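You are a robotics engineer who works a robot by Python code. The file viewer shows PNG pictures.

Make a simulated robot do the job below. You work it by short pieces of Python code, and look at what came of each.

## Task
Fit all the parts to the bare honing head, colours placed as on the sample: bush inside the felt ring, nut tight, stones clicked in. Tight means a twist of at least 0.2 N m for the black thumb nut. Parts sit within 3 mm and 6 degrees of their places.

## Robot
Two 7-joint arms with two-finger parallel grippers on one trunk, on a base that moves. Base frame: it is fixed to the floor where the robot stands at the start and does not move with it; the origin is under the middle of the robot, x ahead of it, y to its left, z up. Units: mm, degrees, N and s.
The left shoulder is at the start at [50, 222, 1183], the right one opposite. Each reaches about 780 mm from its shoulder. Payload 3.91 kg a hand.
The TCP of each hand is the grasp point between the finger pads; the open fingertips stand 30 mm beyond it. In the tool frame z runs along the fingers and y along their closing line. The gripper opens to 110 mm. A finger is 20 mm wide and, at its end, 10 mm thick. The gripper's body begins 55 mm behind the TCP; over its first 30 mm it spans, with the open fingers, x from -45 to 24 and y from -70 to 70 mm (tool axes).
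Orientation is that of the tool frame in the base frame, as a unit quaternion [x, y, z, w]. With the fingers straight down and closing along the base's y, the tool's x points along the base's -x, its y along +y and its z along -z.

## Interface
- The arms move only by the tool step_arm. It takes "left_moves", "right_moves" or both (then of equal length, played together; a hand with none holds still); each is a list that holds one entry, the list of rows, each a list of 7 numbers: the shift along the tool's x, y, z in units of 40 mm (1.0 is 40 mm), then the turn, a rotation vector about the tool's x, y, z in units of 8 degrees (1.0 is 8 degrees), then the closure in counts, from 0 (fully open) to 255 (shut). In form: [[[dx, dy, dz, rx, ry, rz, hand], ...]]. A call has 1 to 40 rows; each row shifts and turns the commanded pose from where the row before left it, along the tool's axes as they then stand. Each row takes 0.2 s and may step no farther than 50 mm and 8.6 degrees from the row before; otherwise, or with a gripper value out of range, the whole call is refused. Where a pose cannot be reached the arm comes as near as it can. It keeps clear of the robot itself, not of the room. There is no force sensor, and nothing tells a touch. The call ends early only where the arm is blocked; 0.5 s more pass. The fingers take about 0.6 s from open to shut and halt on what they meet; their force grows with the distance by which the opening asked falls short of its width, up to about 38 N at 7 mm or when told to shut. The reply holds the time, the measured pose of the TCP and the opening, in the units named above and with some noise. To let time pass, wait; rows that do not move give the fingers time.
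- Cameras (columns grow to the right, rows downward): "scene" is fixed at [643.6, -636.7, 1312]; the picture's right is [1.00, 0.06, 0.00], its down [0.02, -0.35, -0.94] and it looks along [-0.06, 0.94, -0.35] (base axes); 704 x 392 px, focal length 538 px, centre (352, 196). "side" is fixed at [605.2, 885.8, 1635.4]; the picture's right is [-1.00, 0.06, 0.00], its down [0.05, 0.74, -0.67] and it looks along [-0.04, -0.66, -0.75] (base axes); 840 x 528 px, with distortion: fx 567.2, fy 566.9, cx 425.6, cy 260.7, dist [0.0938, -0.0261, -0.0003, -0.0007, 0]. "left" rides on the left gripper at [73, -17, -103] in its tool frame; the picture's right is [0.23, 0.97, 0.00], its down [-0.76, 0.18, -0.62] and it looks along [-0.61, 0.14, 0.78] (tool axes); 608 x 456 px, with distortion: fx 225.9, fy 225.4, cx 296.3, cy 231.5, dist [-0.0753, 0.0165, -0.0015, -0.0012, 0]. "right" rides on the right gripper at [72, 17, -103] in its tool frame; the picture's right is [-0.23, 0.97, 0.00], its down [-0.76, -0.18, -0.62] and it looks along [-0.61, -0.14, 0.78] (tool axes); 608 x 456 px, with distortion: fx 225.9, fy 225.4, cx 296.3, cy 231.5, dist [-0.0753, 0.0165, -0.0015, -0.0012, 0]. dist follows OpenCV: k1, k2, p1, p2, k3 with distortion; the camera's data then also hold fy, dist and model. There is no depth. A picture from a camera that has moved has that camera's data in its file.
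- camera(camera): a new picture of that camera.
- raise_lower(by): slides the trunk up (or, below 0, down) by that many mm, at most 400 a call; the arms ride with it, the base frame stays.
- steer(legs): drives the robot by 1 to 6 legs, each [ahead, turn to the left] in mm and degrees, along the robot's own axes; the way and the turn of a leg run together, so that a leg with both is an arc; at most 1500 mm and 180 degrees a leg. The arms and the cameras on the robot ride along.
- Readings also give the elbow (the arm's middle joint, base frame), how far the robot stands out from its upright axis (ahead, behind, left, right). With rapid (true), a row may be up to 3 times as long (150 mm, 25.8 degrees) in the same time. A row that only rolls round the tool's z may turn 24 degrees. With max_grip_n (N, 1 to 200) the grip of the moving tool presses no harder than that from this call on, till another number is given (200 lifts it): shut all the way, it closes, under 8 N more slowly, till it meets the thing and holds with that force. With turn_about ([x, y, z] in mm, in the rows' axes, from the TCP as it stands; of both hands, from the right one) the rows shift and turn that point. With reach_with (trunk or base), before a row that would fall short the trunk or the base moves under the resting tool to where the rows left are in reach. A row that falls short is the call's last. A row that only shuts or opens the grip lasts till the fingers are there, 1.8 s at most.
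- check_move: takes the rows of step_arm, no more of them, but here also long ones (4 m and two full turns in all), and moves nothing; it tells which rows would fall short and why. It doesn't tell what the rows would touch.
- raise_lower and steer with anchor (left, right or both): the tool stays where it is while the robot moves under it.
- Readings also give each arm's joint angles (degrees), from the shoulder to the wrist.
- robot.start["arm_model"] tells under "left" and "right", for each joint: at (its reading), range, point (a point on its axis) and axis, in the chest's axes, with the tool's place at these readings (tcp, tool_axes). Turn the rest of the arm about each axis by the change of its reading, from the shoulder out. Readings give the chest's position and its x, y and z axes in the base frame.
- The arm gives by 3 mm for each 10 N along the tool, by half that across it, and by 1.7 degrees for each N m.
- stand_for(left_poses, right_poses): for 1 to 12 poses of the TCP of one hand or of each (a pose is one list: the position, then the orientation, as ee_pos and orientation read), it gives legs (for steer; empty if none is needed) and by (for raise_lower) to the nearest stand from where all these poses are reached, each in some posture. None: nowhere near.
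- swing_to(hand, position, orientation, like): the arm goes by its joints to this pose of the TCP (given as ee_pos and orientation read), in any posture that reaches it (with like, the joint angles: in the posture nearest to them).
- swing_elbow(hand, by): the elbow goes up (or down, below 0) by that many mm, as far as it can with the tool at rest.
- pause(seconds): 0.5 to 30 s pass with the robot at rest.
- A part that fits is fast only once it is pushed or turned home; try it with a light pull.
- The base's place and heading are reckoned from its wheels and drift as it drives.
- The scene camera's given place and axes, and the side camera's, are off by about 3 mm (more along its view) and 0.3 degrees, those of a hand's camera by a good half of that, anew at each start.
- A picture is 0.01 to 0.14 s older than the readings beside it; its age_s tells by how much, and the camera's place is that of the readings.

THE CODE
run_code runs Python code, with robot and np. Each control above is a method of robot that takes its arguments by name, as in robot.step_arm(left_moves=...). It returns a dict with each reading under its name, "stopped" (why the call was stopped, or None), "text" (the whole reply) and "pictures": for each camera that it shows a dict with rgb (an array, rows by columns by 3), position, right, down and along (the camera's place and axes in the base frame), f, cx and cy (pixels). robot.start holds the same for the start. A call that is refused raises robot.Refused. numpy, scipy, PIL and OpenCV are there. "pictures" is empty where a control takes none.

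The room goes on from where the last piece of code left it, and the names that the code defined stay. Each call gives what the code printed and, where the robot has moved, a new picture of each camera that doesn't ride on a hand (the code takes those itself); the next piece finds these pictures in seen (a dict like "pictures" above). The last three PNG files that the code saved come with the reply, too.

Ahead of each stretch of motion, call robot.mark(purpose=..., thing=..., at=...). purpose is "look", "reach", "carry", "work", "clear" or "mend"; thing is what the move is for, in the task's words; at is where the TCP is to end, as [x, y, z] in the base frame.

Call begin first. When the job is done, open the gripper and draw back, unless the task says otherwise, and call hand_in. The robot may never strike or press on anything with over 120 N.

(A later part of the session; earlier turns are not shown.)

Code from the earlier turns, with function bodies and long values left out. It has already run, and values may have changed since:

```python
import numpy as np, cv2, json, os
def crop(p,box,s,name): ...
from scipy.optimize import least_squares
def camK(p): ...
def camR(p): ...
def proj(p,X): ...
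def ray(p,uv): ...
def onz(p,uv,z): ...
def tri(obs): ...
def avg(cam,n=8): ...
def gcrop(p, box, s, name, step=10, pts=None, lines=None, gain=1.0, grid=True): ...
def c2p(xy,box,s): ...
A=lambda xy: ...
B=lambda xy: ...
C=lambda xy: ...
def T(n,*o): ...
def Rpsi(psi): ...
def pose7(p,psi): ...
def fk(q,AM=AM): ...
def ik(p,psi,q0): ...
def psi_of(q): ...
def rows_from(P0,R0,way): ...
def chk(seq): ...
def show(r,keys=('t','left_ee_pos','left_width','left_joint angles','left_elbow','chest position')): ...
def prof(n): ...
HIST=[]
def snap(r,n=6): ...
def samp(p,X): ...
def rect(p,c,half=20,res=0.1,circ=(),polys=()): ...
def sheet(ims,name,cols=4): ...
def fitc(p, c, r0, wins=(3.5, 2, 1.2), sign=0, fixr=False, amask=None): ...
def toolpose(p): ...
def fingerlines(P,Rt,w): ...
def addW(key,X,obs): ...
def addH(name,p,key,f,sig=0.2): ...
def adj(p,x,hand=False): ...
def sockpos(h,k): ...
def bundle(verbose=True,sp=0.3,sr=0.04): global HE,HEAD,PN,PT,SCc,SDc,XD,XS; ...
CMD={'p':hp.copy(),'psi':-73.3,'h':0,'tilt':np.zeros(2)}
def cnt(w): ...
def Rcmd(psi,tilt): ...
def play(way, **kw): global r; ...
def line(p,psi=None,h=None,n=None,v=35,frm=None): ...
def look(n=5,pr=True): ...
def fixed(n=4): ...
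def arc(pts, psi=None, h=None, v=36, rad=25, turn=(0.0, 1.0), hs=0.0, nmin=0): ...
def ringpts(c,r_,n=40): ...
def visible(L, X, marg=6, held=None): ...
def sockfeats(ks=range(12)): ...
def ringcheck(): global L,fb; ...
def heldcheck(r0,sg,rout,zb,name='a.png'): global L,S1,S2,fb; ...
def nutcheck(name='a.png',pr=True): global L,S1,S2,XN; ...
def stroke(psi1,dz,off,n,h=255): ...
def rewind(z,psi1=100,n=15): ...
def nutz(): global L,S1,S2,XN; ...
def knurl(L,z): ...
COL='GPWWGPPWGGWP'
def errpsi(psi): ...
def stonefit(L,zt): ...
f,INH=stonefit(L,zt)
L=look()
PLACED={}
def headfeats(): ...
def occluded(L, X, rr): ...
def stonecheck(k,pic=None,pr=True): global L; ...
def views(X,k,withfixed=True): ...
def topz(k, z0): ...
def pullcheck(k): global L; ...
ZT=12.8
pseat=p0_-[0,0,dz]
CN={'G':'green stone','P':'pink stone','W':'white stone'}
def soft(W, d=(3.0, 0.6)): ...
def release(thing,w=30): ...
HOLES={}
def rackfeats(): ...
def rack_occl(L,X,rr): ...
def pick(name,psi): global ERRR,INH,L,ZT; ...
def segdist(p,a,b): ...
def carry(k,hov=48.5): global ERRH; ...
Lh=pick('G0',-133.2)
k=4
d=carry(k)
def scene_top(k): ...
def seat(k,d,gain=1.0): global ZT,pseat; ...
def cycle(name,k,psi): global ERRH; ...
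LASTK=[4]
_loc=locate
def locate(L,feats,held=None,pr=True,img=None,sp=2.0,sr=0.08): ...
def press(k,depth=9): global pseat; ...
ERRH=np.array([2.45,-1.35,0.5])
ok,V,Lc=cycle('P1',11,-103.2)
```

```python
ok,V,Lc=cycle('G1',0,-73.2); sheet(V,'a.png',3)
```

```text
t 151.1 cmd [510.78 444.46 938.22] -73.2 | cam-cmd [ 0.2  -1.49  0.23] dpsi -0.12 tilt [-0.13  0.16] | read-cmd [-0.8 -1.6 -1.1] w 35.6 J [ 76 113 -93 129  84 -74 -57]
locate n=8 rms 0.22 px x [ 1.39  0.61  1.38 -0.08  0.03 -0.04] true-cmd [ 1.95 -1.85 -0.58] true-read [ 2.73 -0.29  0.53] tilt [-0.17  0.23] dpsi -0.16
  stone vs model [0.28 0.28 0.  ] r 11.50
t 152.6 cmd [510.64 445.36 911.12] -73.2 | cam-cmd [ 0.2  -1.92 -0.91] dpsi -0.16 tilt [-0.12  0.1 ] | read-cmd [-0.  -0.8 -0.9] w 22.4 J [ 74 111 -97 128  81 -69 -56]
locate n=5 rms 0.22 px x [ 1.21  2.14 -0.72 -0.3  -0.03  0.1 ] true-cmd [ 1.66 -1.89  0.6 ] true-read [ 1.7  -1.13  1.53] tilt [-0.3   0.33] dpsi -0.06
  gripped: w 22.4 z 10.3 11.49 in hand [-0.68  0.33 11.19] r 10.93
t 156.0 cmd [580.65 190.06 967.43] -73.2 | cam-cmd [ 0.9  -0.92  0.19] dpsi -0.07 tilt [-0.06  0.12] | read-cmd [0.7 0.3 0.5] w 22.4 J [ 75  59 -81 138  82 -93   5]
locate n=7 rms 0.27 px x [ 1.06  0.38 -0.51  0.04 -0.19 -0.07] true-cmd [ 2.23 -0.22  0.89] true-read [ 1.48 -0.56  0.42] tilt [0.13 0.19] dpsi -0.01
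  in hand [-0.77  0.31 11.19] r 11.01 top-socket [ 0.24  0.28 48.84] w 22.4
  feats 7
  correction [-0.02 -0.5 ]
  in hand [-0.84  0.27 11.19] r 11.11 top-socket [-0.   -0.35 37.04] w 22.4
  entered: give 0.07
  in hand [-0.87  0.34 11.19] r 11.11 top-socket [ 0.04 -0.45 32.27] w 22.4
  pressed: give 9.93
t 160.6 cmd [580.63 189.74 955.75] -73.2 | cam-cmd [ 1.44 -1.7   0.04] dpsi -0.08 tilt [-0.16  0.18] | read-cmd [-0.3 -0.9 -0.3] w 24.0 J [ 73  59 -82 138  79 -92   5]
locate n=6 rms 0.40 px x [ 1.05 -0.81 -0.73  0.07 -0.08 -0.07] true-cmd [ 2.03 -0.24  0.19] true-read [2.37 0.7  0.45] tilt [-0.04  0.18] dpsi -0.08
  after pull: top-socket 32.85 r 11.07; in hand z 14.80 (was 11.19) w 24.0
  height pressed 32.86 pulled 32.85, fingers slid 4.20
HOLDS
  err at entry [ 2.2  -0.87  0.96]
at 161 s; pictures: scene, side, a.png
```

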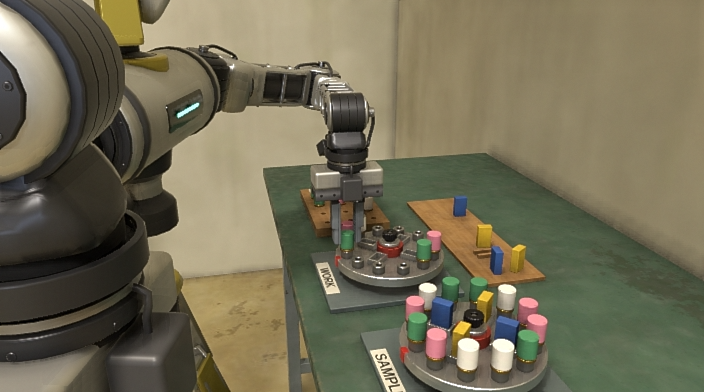

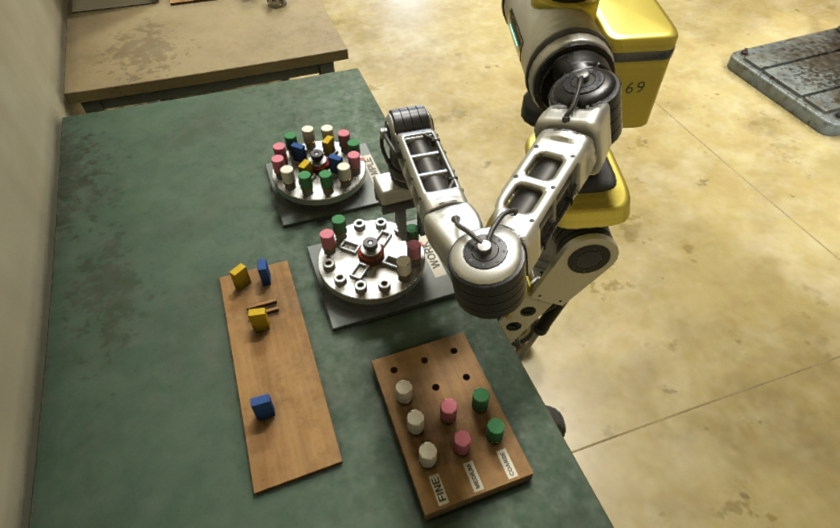

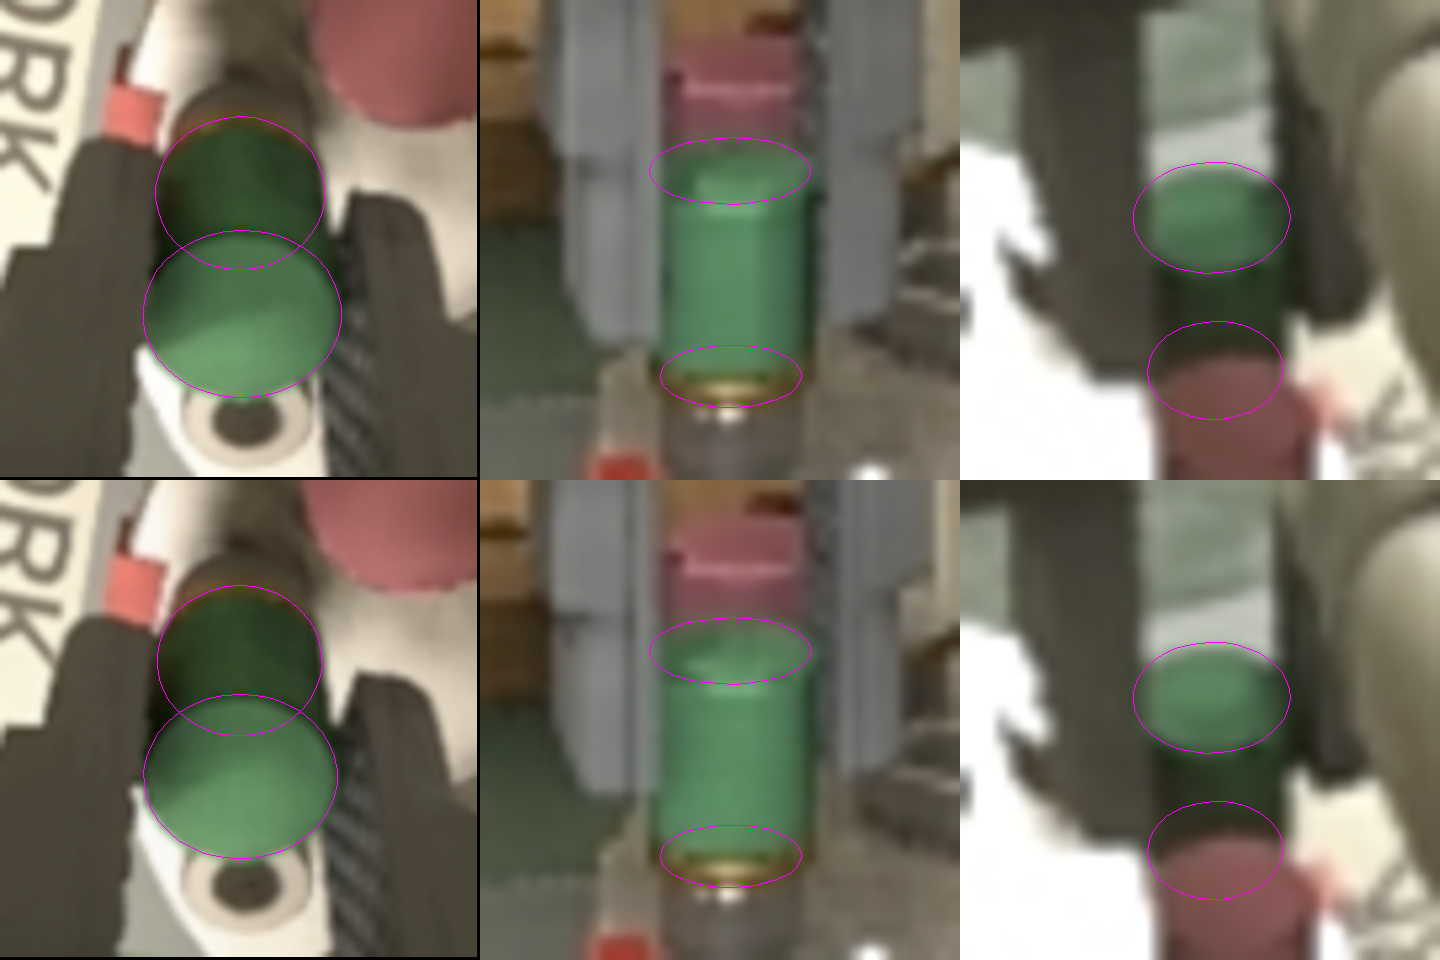

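```python
rows_=[]
for h in [h for h in HIST if 'obs' in h and any(o[0][0]=='T' for o in h['obs'])]:
    S=[o for o in h['obs'] if o[0][0]=='S']; Tt=[o for o in h['obs'] if o[0][0]=='T']
    if len(S)<5: continue
    s=least_squares(lambda x:np.r_[((proj(adj(h,HE+x),[o[1] for o in S])-np.array([o[2] for o in S]))/0.15).ravel(),x/[2,2,2,.08,.08,.08]],h['x'],loss='soft_l1')
    c=adj(h,HE+s.x)
    for o in Tt:
        X=onz(c,o[2],o[1][2])[0]; e=(X-o[1])[:2]; u=(o[1]-c['position'])[:2]; tn=np.linalg.norm(u)/(c['position'][2]-o[1][2]); u/=np.linalg.norm(u)
        rows_.append((o[0][1],e[0],e[1],e@u,tn))
rows_=np.array(rows_)
for j in np.unique(rows_[:,0]): print(j,rows_[rows_[:,0]==j].round(2)[::3].tolist())
print('mean radial',rows_[:,3].mean(),'equiv dz',(rows_[:,3]@rows_[:,4])/(rows_[:,4]@rows_[:,4]))
DZT=float(np.clip((rows_[:,3]@rows_[:,4])/(rows_[:,4]@rows_[:,4]),0,0.8))
def headfeats():
    return [((('T',j),PLACED[j]+[0,0,DZT],11.6,0) if j in PLACED else (('S',j),sockpos(HEAD,j),5.2,1)) for j in range(12)]
ok,V,Lc=cycle('P2',6,-73.2); sheet(V,'a.png',3)
```

```text
4.0 [[4.0, -0.24, 0.23, -0.33, 1.48]]
5.0 [[5.0, -0.32, 0.2, -0.38, 1.41]]
10.0 [[10.0, 0.12, -0.2, -0.17, 1.17], [10.0, 0.05, -0.26, -0.05, 0.98], [10.0, 0.28, 0.32, -0.17, 0.37]]
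mean radial -0.19639751534461117 equiv dz -0.16194137293027025
t 164.0 cmd [543.78 506.79 938.51] -73.2 | cam-cmd [-1.13 -1.4   0.51] dpsi -0.15 tilt [-0.07  0.12] | read-cmd [-0.4 -0.6  1. ] w 35.9 J [ 71 108 -87 113  90 -74 -68]
locate n=5 rms 0.14 px x [ 2.3   1.29  1.31 -0.04 -0.08  0.01] true-cmd [ 1.9  -1.69  0.23] true-read [ 2.28 -1.1  -0.76] tilt [-0.04  0.18] dpsi -0.09
  stone vs model [-0.1   0.08  0.  ] r 11.38
t 165.5 cmd [543.41 506.98 910.3 ] -73.2 | cam-cmd [ 0.47 -0.87 -0.45] dpsi -0.05 tilt [-0.06  0.1 ] | read-cmd [-0.1 -0.3  0.5] w 22.3 J [ 69 107 -90 112  88 -69 -68]
locate n=6 rms 0.39 px x [ 0.89  2.36  0.36 -0.13 -0.08 -0.04] true-cmd [ 2.31 -1.93  0.56] true-read [ 2.42 -1.64  0.06] tilt [-0.06  0.26] dpsi -0.03
  gripped: w 22.3 z 10.3 10.63 in hand [-0.15  0.23 10.55] r 11.19
t 168.6 cmd [725.8  233.19 966.58] -73.2 | cam-cmd [ 0.96 -1.6   1.74] dpsi -0.10 tilt [-0.15  0.16] | read-cmd [ 0.3 -0.9  0.6] w 22.3 J [ 78  52 -80 105  83 -93 -22]
locate n=8 rms 0.28 px x [ 0.99 -0.24  0.37 -0.02 -0.02 -0.07] true-cmd [ 1.86 -1.09  1.28] true-read [ 1.56 -0.2   0.66] tilt [-0.12  0.2 ] dpsi -0.14
  in hand [-0.19  0.13 10.55] r 11.22 top-socket [-0.26 -0.69 49.02] w 22.3
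  feats 8
  correction [ 0.3  -0.02]
  in hand [-0.2   0.14 10.55] r 11.23 top-socket [-0.24 -0.43 35.95] w 22.3
  entered: give -1.10
  in hand [-0.18  0.11 10.55] r 11.22 top-socket [-2.00e-02 -4.10e-01  3.19e+01] w 22.3
  pressed: give 8.77
t 173.7 cmd [726.22 233.38 954.74] -73.2 | cam-cmd [-0.22 -2.46 -0.57] dpsi -0.09 tilt [-0.2   0.01] | read-cmd [ 0.8  0.  -0.9] w 23.7 J [ 77  52 -80 104  82 -92 -22]
locate n=6 rms 0.21 px x [ 2.48 -0.36 -0.33 -0.08 -0.05 -0.09] true-cmd [ 1.72 -0.63 -0.64] true-read [ 0.94 -0.65  0.3 ] tilt [-0.15  0.12] dpsi -0.13
  after pull: top-socket 32.69 r 11.17; in hand z 13.11 (was 10.55) w 23.7
  height pressed 32.43 pulled 32.69, fingers slid 3.10
HOLDS
  err at entry [ 1.73 -1.35  0.17]
at 174 s; pictures: scene, side, a.png
```

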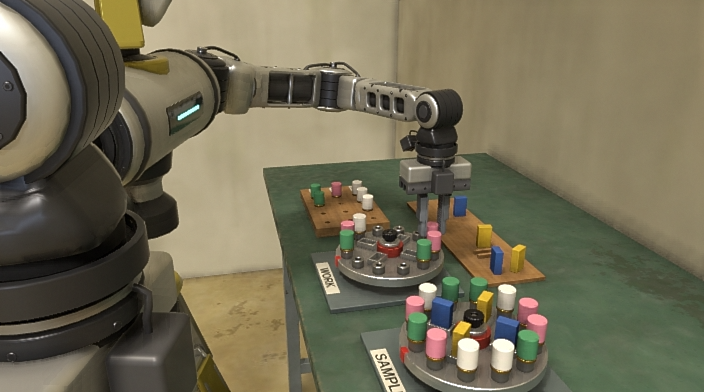

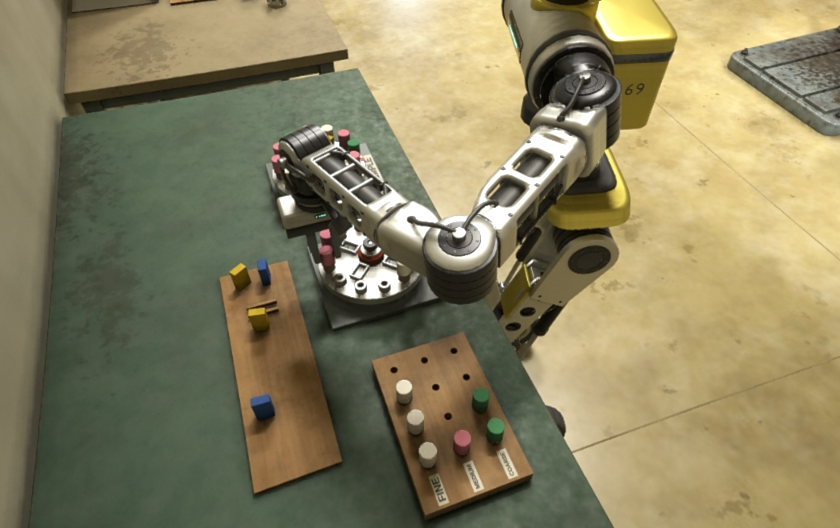

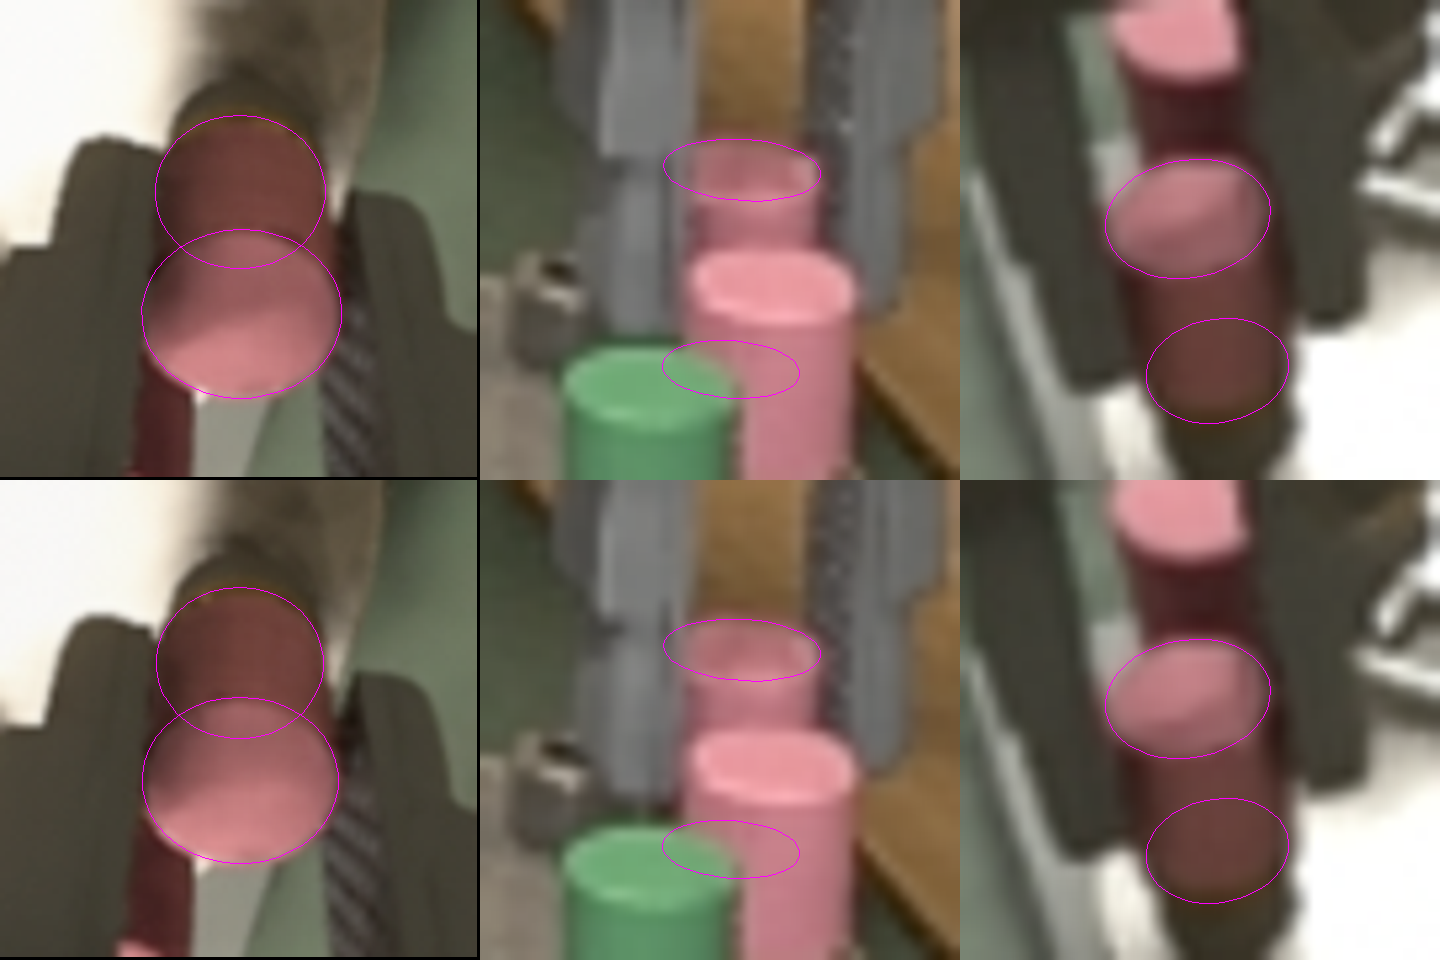

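```python
ok,V,Lc=cycle('W1',7,-43.2); sheet(V,'a.png',3)
```

```text
t 176.9 cmd [605.98 473.85 938.27] -43.2 | cam-cmd [ 0.56 -2.71  0.03] dpsi 0.08 tilt [-0.06 -0.11] | read-cmd [-0.5 -1.  -0.3] w 35.8 J [ 68  96 -81 109  88 -78 -30]
locate n=8 rms 0.21 px x [ 0.8   0.15 -0.35 -0.09 -0.04 -0.12] true-cmd [ 0.78 -1.8   0.28] true-read [ 1.26 -0.75  0.55] tilt [-0.08  0.03] dpsi 0.01
  stone vs model [ 0.05 -0.14  0.  ] r 11.25
t 178.4 cmd [606.7  473.56 910.27] -43.2 | cam-cmd [-0.8  -1.57  0.16] dpsi -0.06 tilt [-0.03 -0.1 ] | read-cmd [-0.3 -0.3  1.1] w 22.5 J [ 65  94 -83 108  86 -73 -29]
locate n=7 rms 0.20 px x [ 0.19  1.24  1.23 -0.09 -0.26 -0.16] true-cmd [ 0.95 -1.67 -0.16] true-read [ 1.25 -1.41 -1.29] tilt [0.04 0.21] dpsi -0.02
  gripped: w 22.5 z 10.3 9.87 in hand [-0.36  0.06  9.97] r 11.21
t 180.9 cmd [705.61 266.96 966.3 ] -43.2 | cam-cmd [ 0.1  -1.24 -1.6 ] dpsi -0.09 tilt [-0.07 -0.13] | read-cmd [-0.1  1.  -0.3] w 22.5 J [ 77  60 -79 109  84 -92   5]
locate n=6 rms 0.27 px x [ 0.13  2.1  -1.33  0.01 -0.2  -0.04] true-cmd [ 1.1  -1.17  0.76] true-read [ 1.22 -2.21  1.07] tilt [0.03 0.02] dpsi 0.00
  in hand [-0.32 -0.2   9.97] r 11.28 top-socket [-0.62 -0.55 48.8 ] w 22.5
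  feats 6
  correction [0.71 0.08]
  in hand [-0.39 -0.09  9.97] r 11.23 top-socket [ 0.41 -0.34 36.35] w 22.5
  entered: give -0.60
  in hand [-0.39 -0.11  9.98] r 11.23 top-socket [-1.000e-02 -4.100e-01  3.184e+01] w 22.5
  pressed: give 8.71
t 185.7 cmd [706.11 267.2  954.11] -43.2 | cam-cmd [ 0.33 -0.98 -1.01] dpsi 0.24 tilt [-0.06 -0.11] | read-cmd [ 0.3 -0.6 -0.9] w 23.6 J [ 75  60 -79 109  82 -90   5]
locate n=5 rms 0.06 px x [ 0.17  1.12 -0.32 -0.   -0.02 -0.04] true-cmd [ 1.03 -1.12 -0.06] true-read [ 0.74 -0.52  0.85] tilt [-0.04 -0.07] dpsi 0.22
  after pull: top-socket 31.71 r 11.50; in hand z 14.04 (was 9.97) w 23.6
  height pressed 32.14 pulled 31.71, fingers slid 4.37
HOLDS
  err at entry [ 1.75 -1.47  0.16]
at 186 s; pictures: scene, side, a.png
```

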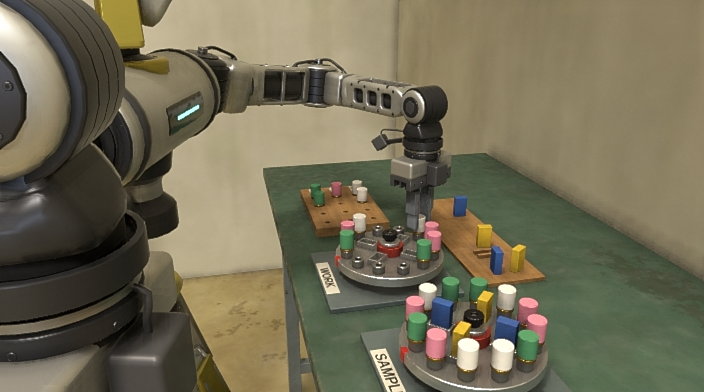

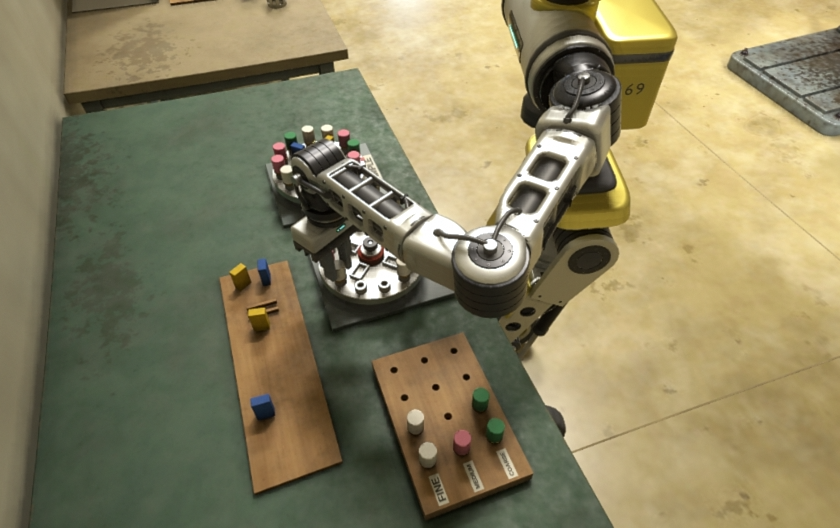

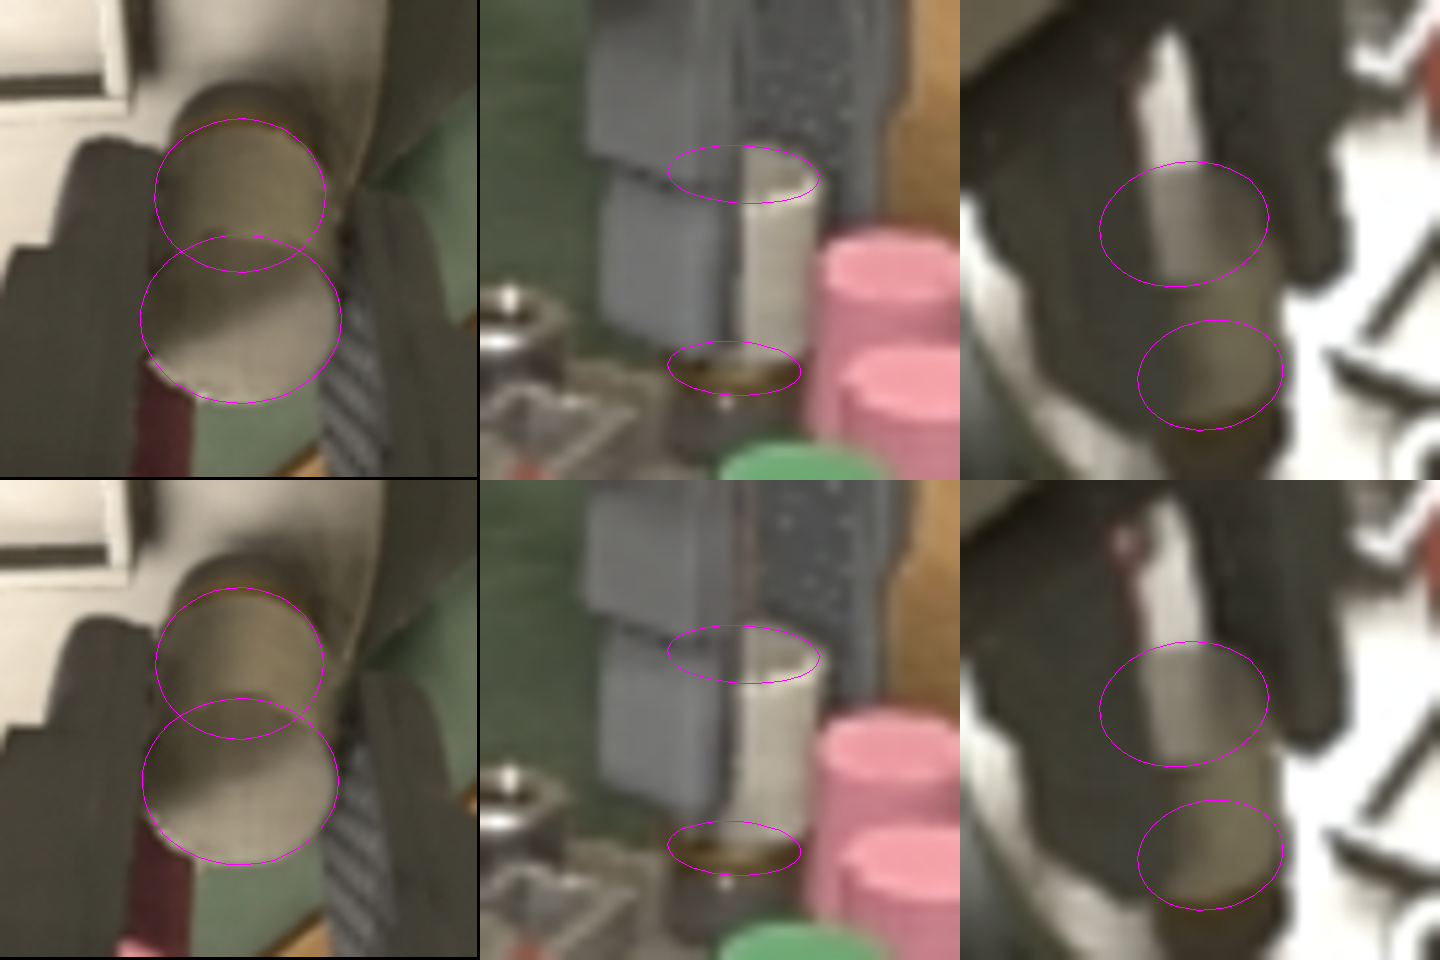

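```python
ok,V,Lc=cycle('P3',1,-43.2); sheet(V,'a.png',3)
```

```text
t 189.3 cmd [530.08 554.73 938.1 ] -43.2 | cam-cmd [-0.55 -1.06  0.12] dpsi 0.19 tilt [-0.16 -0.16] | read-cmd [-0.8 -0.7  0.7] w 35.7 J [ 72 110 -88 105  92 -74 -49]
locate n=4 rms 0.31 px x [ 0.7   1.91  0.99 -0.06 -0.06  0.  ] true-cmd [ 1.59 -1.34  0.45] true-read [ 2.37 -0.61 -0.25] tilt [-0.2  -0.09] dpsi 0.23
  stone vs model [ 0.04 -0.13  0.  ] r 11.36
t 190.8 cmd [529.55 553.97 910.08] -43.2 | cam-cmd [ 0.69 -1.66  0.06] dpsi 0.12 tilt [-0.02 -0.1 ] | read-cmd [-0.2  0.7  0. ] w 22.5 J [ 70 109 -92 104  91 -68 -48]
  gripped: w 22.5 z 10.3 10.3 in hand [ 0.88  0.16 10.3 ] r 11.06
t 194.4 cmd [602.93 155.84 966.78] -43.2 | cam-cmd [ 1.64 -1.86  0.07] dpsi 0.16 tilt [-0.24 -0.19] | read-cmd [-0.2  0.1 -0.2] w 22.5 J [ 75  49 -80 132  82 -95  38]
locate n=6 rms 0.12 px x [ 0.66  0.07 -0.54  0.11 -0.09  0.02] true-cmd [ 1.99 -1.08  0.67] true-read [ 2.22 -1.13  0.85] tilt [-0.12 -0.19] dpsi 0.23
  in hand [ 0.79 -0.13 10.3 ] r 11.31 top-socket [ 0.41 -0.47 48.86] w 22.5
  feats 6
  correction [0.17 0.11]
  in hand [ 0.84  0.03 10.3 ] r 11.20 top-socket [ 0.23  0.48 37.17] w 22.5
  entered: give 0.19
  in hand [ 0.93 -0.05 10.3 ] r 11.24 top-socket [-0.15  0.12 32.37] w 22.5
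  pressed: give 9.94
t 199.0 cmd [602.98 155.72 954.96] -43.2 | cam-cmd [ 1.01 -1.58 -0.76] dpsi -0.02 tilt [-0.05  0.07] | read-cmd [ 0.   0.8 -0.6] w 23.6 J [ 73  49 -81 132  80 -94  38]
locate n=5 rms 0.06 px x [ 0.89  0.09 -0.63  0.05 -0.05 -0.02] true-cmd [ 1.32 -0.6  -0.14] true-read [ 1.3  -1.38  0.42] tilt [0.02 0.08] dpsi -0.00
  after pull: top-socket 31.83 r 11.47; in hand z 14.70 (was 10.30) w 23.6
  height pressed 31.81 pulled 31.83, fingers slid 3.85
HOLDS
  err at entry [ 2.04 -0.81  0.87]
at 199 s; pictures: scene, side, a.png
```

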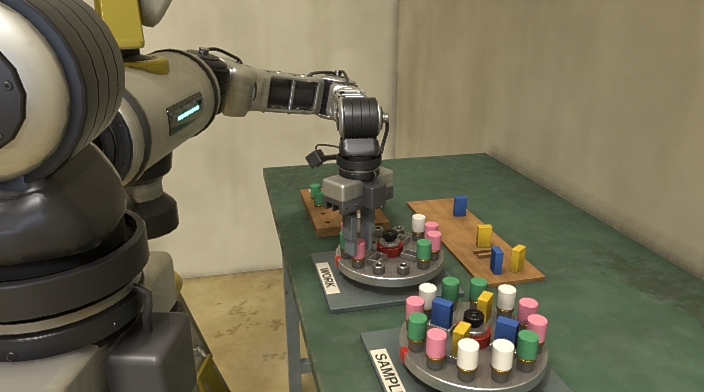

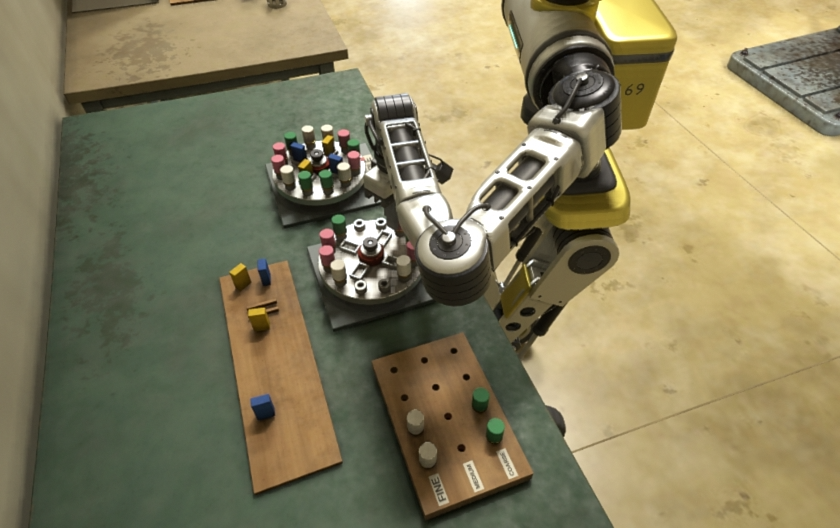

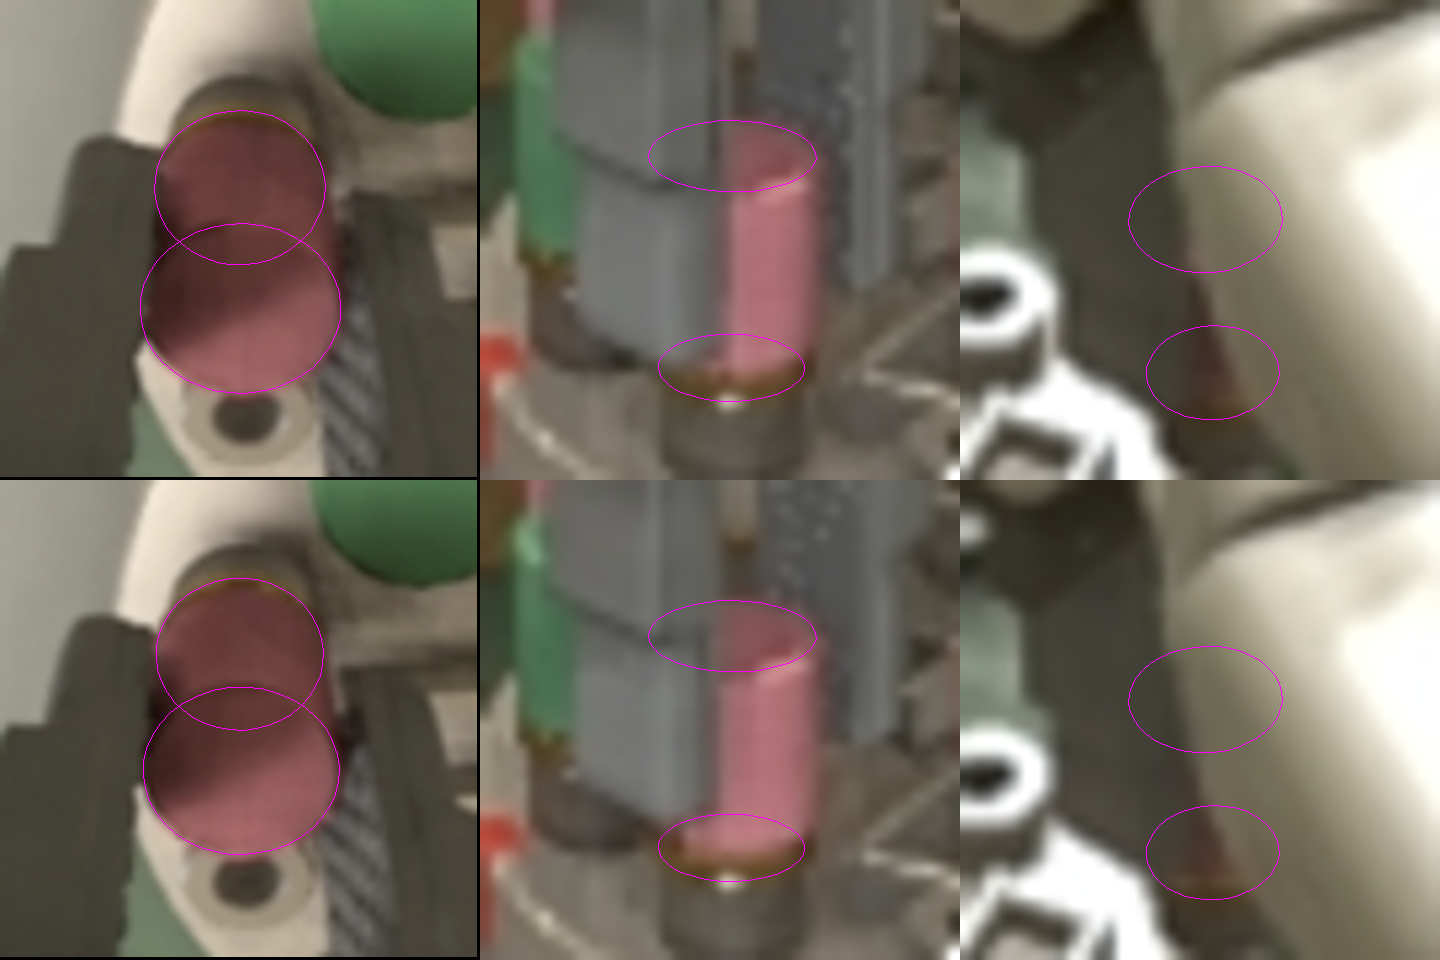

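```python
ok,V,Lc=cycle('W2',2,-13.2); sheet(V,'a.png',3)
```

```text
t 203.1 cmd [591.99 521.53 937.96] -13.2 | cam-cmd [ 0.48 -1.53 -0.1 ] dpsi 0.03 tilt [-0.02 -0.12] | read-cmd [-0.3 -0.  -0.5] w 35.6 J [ 68  99 -81 103  91 -76 -10]
locate n=9 rms 0.31 px x [-1.07  0.72  0.56 -0.04 -0.16 -0.04] true-cmd [ 1.32 -2.24 -0.13] true-read [ 1.61 -2.21  0.34] tilt [-0.06  0.04] dpsi 0.10
  stone vs model [-0.59 -0.1   0.  ] r 11.57
t 204.6 cmd [591.28 521.6  910.68] -13.2 | cam-cmd [ 1.28 -0.96 -0.22] dpsi 0.06 tilt [-0.03 -0.11] | read-cmd [ 1.8  0.3 -0.7] w 22.3 J [ 65  98 -84 102  90 -71 -10]
locate n=9 rms 0.36 px x [-1.85 -0.41  0.49 -0.01 -0.17 -0.02] true-cmd [ 1.25 -2.44 -0.87] true-read [-0.57 -2.74 -0.19] tilt [-0.04  0.03] dpsi 0.15
  gripped: w 22.3 z 10.3 9.56 in hand [-0.45 -0.39  9.75] r 11.19
t 208.3 cmd [636.63 138.55 965.95] -13.2 | cam-cmd [ 2.04 -1.66 -0.95] dpsi 0.05 tilt [-0.08 -0.02] | read-cmd [ 0.6 -2.  -1. ] w 22.3 J [ 76  44 -80 124  82 -95  65]
locate n=6 rms 0.18 px x [ 0.87  0.53 -0.81  0.03  0.15  0.03] true-cmd [ 2.01 -1.12  0.06] true-read [1.44 0.93 1.1 ] tilt [-0.05 -0.16] dpsi -0.02
  in hand [-0.9   0.3   9.75] r 10.99 top-socket [ 1.23  0.35 47.97] w 22.3
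  feats 6
  correction [-0.52 -0.54]
  in hand [-0.9   0.16  9.75] r 11.00 top-socket [ 0.24 -0.07 36.92] w 22.3
  entered: give 0.38
  in hand [-0.89  0.09  9.75] r 11.02 top-socket [2.0e-02 1.0e-01 3.3e+01] w 22.3
  pressed: give 10.14
t 213.5 cmd [635.99 138.05 955.04] -13.2 | cam-cmd [ 0.82  0.05 -1.26] dpsi -0.20 tilt [-0.17 -0.  ] | read-cmd [ 0.9 -1.5 -0.4] w 23.6 J [ 74  44 -81 123  80 -95  64]
locate n=6 rms 0.18 px x [-0.47  1.17 -0.26  0.01  0.09  0.04] true-cmd [ 1.6  -0.63 -0.32] true-read [0.68 0.92 0.12] tilt [-0.16 -0.1 ] dpsi -0.23
  after pull: top-socket 33.13 r 10.93; in hand z 13.30 (was 9.75) w 23.6
  height pressed 33.03 pulled 33.13, fingers slid 3.58
HOLDS
  err at entry [ 2.14 -0.99  0.44]
at 214 s; pictures: scene, side, a.png
```

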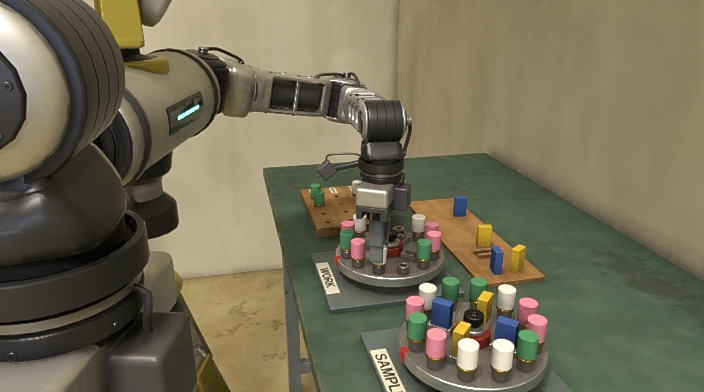

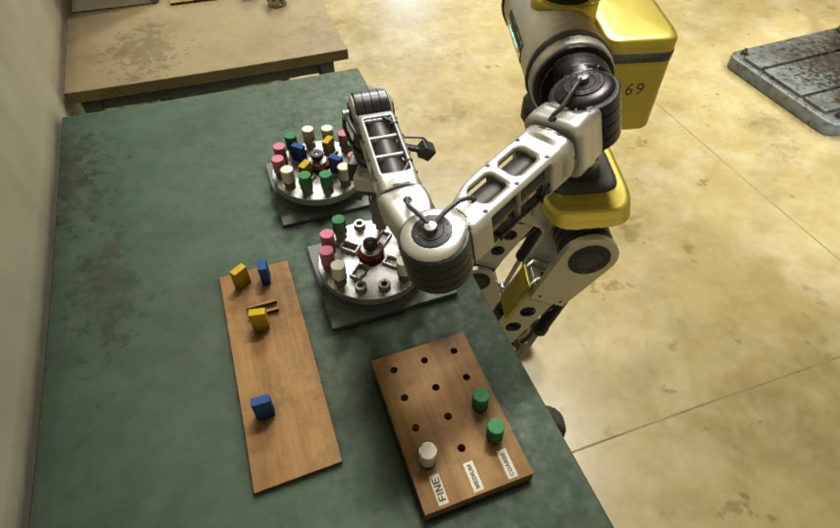

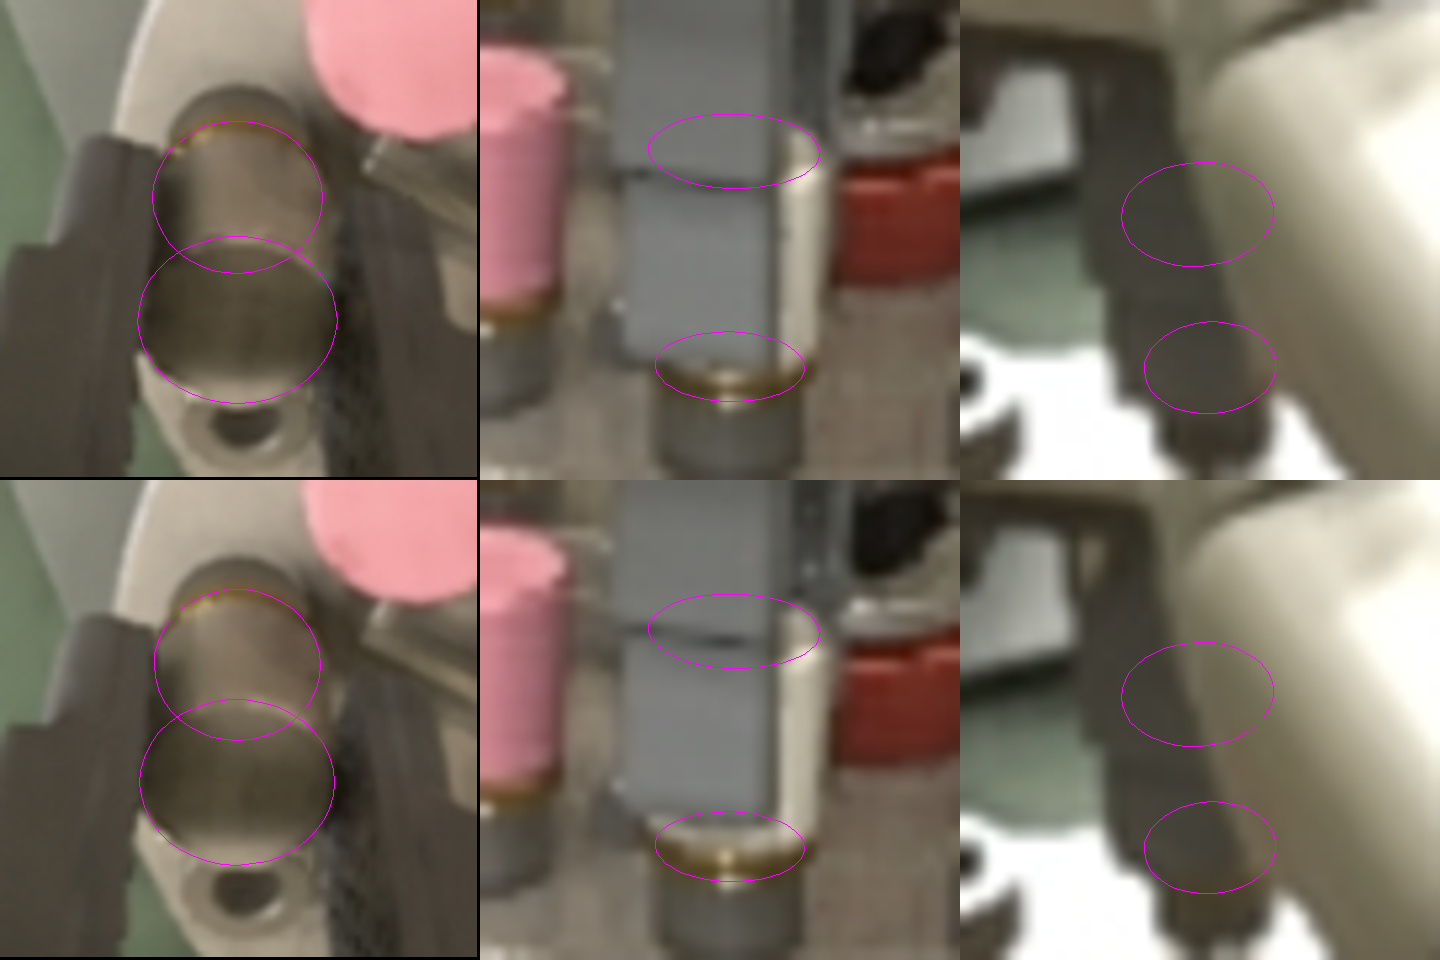

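```python
ok,V,Lc=cycle('G2',8,-13.2); sheet(V,'a.png',3)
```

```text
t 217.2 cmd [496.97 492.93 938.14] -13.2 | cam-cmd [-0.27 -0.66  1.17] dpsi -0.21 tilt [-0.23 -0.24] | read-cmd [-1.3 -0.  -0.8] w 35.5 J [ 72 117 -91 122  88 -71  -9]
locate n=5 rms 0.32 px x [-1.01  1.66  2.49 -0.37 -0.01 -0.06] true-cmd [ 1.91 -1.67 -0.23] true-read [ 3.18 -1.64  0.61] tilt [-0.59 -0.2 ] dpsi -0.25
  stone vs model [-0.3   0.44  0.  ] r 11.64
t 218.7 cmd [495.98 492.75 910.74] -13.2 | cam-cmd [ 0.4  -1.86 -0.09] dpsi -0.21 tilt [-0.19 -0.17] | read-cmd [-0.3  0.  -0.9] w 22.2 J [ 70 115 -95 120  86 -66  -8]
locate n=4 rms 0.32 px x [-0.05  0.88  1.11 -0.17  0.08 -0.05] true-cmd [ 1.47 -2.09 -0.63] true-read [ 1.75 -2.13  0.31] tilt [-0.36 -0.2 ] dpsi -0.29
  gripped: w 22.2 z 10.3 9.9 in hand [-0.43  0.02 10.1 ] r 11.22
t 221.4 cmd [671.04 285.47 966.37] -13.2 | cam-cmd [-0.25 -0.85  0.01] dpsi -0.13 tilt [-0.01 -0.16] | read-cmd [ 1.4  0.3 -1.2] w 22.2 J [ 73  67 -76 117  84 -92  35]
locate n=5 rms 0.20 px x [-0.05  1.17  0.35 -0.01 -0.05 -0.04] true-cmd [ 0.88 -0.79  0.46] true-read [-0.48 -1.13  1.63] tilt [-0.02 -0.09] dpsi -0.13
  in hand [-0.8  -0.05 10.1 ] r 11.01 top-socket [-0.24 -0.08 48.44] w 22.2
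  feats 5
  correction [0.34 0.03]
  in hand [-0.79  0.06 10.1 ] r 11.01 top-socket [-1.000e-02 -2.500e-01  3.661e+01] w 22.2
  entered: give -0.16
  in hand [-1.20e-01 -1.00e-02  1.01e+01] r 11.53 top-socket [-0.71  0.15 32.35] w 22.2
  pressed: give 9.34
t 226.5 cmd [671.38 285.63 954.74] -13.2 | cam-cmd [-1.75 -0.24 -0.7 ] dpsi -0.31 tilt [-0.04  0.01] | read-cmd [ 0.  -0.1 -1.2] w 23.4 J [ 71  67 -76 116  82 -90  35]
locate n=4 rms 0.20 px x [-0.93  2.13  1.47  0.   -0.06  0.01] true-cmd [ 0.83 -1.04 -0.52] true-read [ 0.81 -0.91  0.72] tilt [-0.04  0.05] dpsi -0.25
  after pull: top-socket 32.90 r 10.97; in hand z 13.03 (was 10.10) w 23.4
  height pressed 31.26 pulled 32.90, fingers slid 1.85
DOUBT
  err at entry [ 1.33 -1.27  0.29]
at 227 s; pictures: scene, side, a.png
```

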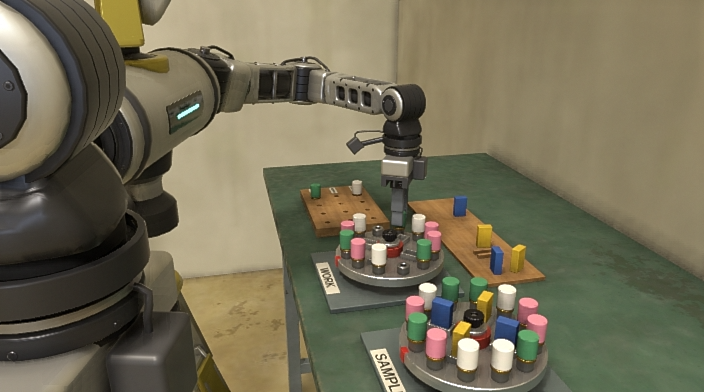

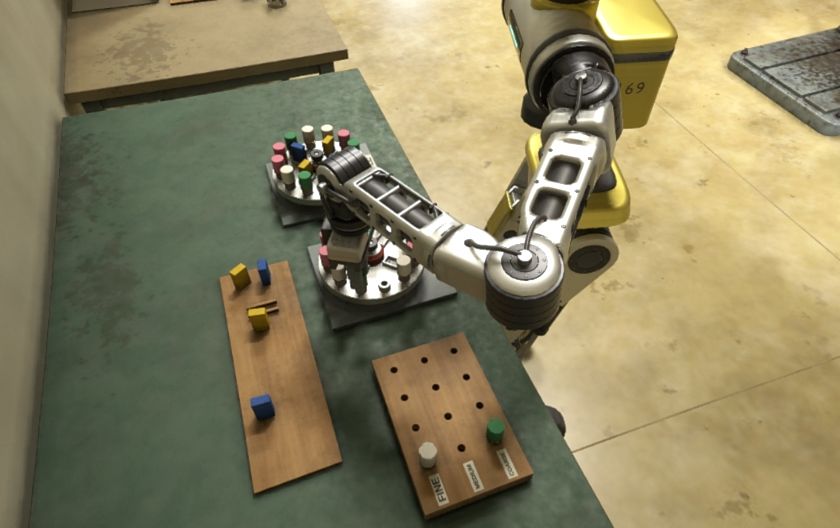

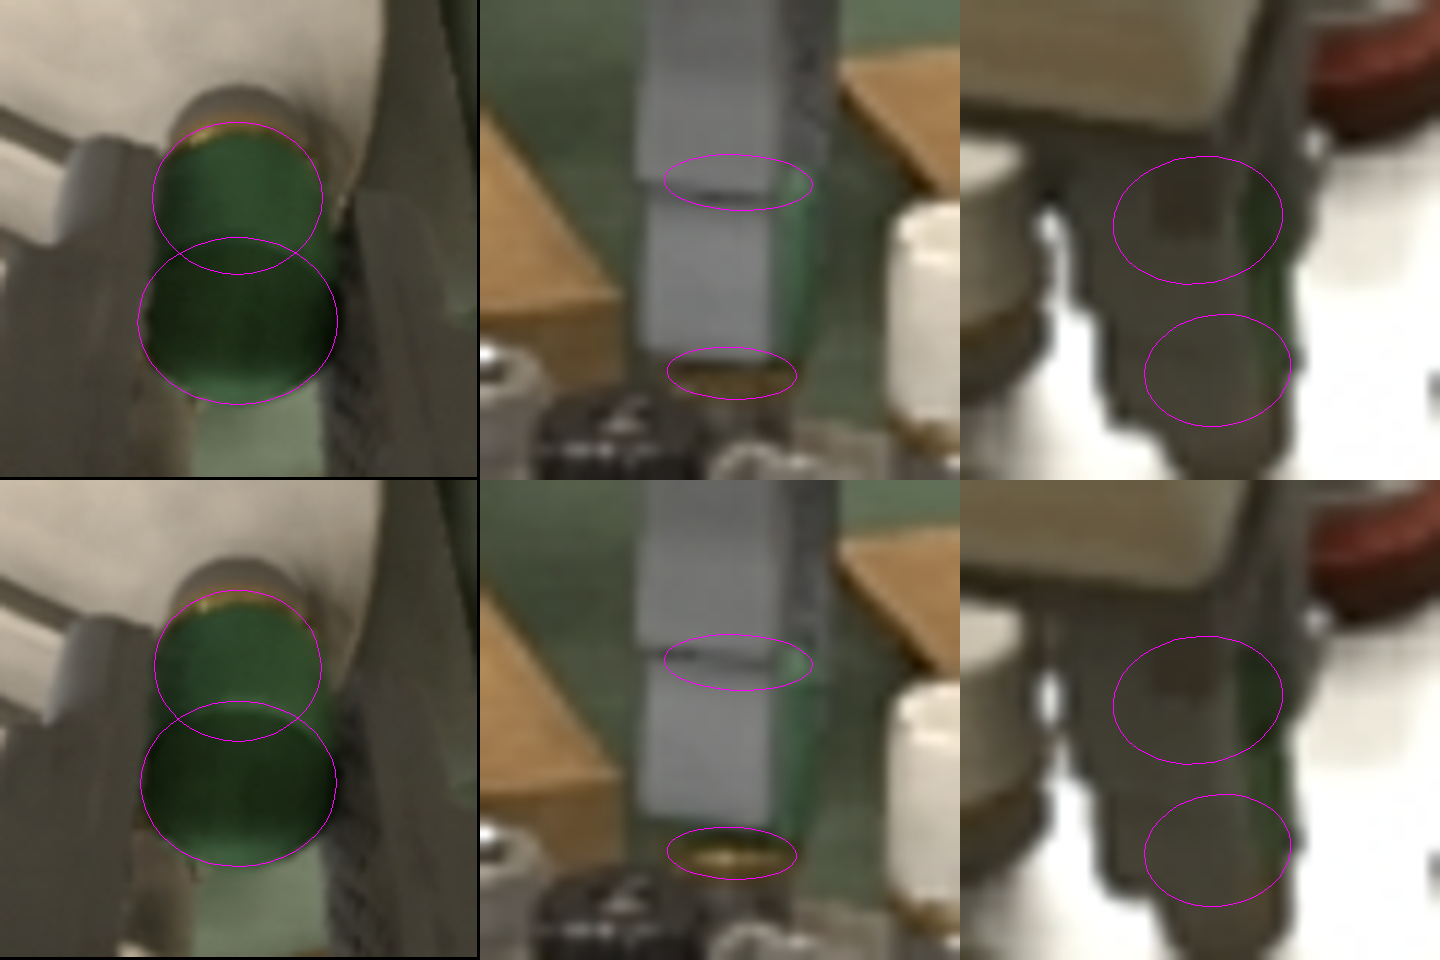

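```python
def topz(k,z0):
    s=sockpos(HEAD,k); z=z0
    for i in range(2):
        f=fitc(L['cc'],[s[0],s[1],z],11.3,wins=(2.5,1.2,1.0),fixr=True,amask=lambda a:np.cos(np.radians(a-L['psit']))>0.55)
        v=ray(L['cc'],proj(L['cc'],f[0])[0])[0]; o=L['cc']['position']; t_=((s[:2]-o[:2])@v[:2])/(v[:2]@v[:2]); z=o[2]+v[2]*t_
    return z,f[1]
Lk=L; zz=[]
for h in HIST[-2:]:
    L=h; zz.append(topz(8,HEAD[2]+32)[0]-HEAD[2]); print('top',round(zz[-1],2),'hand z',h['Pt'][2].round(2))
L=Lk
assert abs(zz[1]-zz[0])<0.8
PLACED[8]=sockpos(HEAD,8)+[0,0,31.9]; ERRH=np.array([1.65,-1.15,0.4])
ok,V,Lc=cycle('G3',9,16.8); sheet(V,'a.png',3)
```

```text
top 31.82 hand z 950.74
top 32.27 hand z 954.22
t 230.4 cmd [482.17 540.85 938.28] 16.8 | cam-cmd [ 0.45 -1.84 -1.6 ] dpsi -0.22 tilt [-0.08  0.12] | read-cmd [-0.7 -0.9 -1.7] w 36.5 J [ 72 119 -92 114  91 -71  11]
locate n=7 rms 0.26 px x [-2.4   0.36  0.13 -0.06 -0.06 -0.01] true-cmd [ 1.81 -3.69 -1.56] true-read [ 2.48 -2.84  0.12] tilt [-0.16  0.13] dpsi -0.19
  stone vs model [-0.55 -0.41  0.  ] r 11.63
t 231.9 cmd [481.5  541.72 912.07] 16.8 | cam-cmd [ 0.13 -1.38 -1.18] dpsi -0.13 tilt [-0.05  0.08] | read-cmd [-1.6 -1.2 -0.7] w 22.4 J [ 71 118 -96 112  89 -66  11]
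locate n=6 rms 0.07 px x [-2.9  -0.36  0.31  0.   -0.05  0.01] true-cmd [ 1.45 -3.84 -1.65] true-read [ 3.04 -2.61 -0.98] tilt [-0.06  0.11] dpsi -0.09
  gripped: w 22.4 z 10.3 10.22 in hand [ 0.2  -0.12 10.24] r 11.56
t 234.6 cmd [632.84 284.76 966.63] 16.8 | cam-cmd [ 0.19 -1.56 -0.41] dpsi -0.11 tilt [-0.1   0.05] | read-cmd [ 0.4 -0.2 -0.3] w 22.4 J [ 72  72 -76 126  84 -91  69]
locate n=5 rms 0.27 px x [-1.44  1.15 -0.69 -0.03 -0.13 -0.04] true-cmd [ 1.12 -2.34  0.8 ] true-read [ 0.76 -2.17  1.13] tilt [-0.19  0.14] dpsi -0.06
  in hand [ 0.13 -0.35 10.24] r 11.60 top-socket [ 0.14 -1.2  48.9 ] w 22.4
  feats 5
  correction [0.27 0.8 ]
  in hand [ 0.23 -0.31 10.24] r 11.53 top-socket [-0.82 -0.34 36.36] w 22.4
  entered: give -0.64
  in hand [ 0.28 -0.04 10.24] r 11.52 top-socket [-1.41 -0.44 33.39] w 22.4
  pressed: give 10.25
t 239.6 cmd [633.51 285.74 955.92] 16.8 | cam-cmd [ 0.04 -0.41 -1.11] dpsi 0.25 tilt [ 0.05 -0.23] | read-cmd [ 0.2 -0.3 -3.1] w 23.5 J [ 70  73 -76 125  82 -89  69]
locate n=4 rms 0.21 px x [-2.09 -0.23 -0.38  0.02 -0.13 -0.07] true-cmd [ 0.62 -2.15 -0.93] true-read [ 0.43 -1.82  2.2 ] tilt [-0.  -0.1] dpsi 0.28
  after pull: top-socket 32.69 r 11.30; in hand z 14.02 (was 10.24) w 23.5
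  height pressed 31.85 pulled 32.69, fingers slid 2.24
HOLDS
  err at entry [ 0.62 -2.1   0.16]
at 240 s; pictures: scene, side, a.png
```

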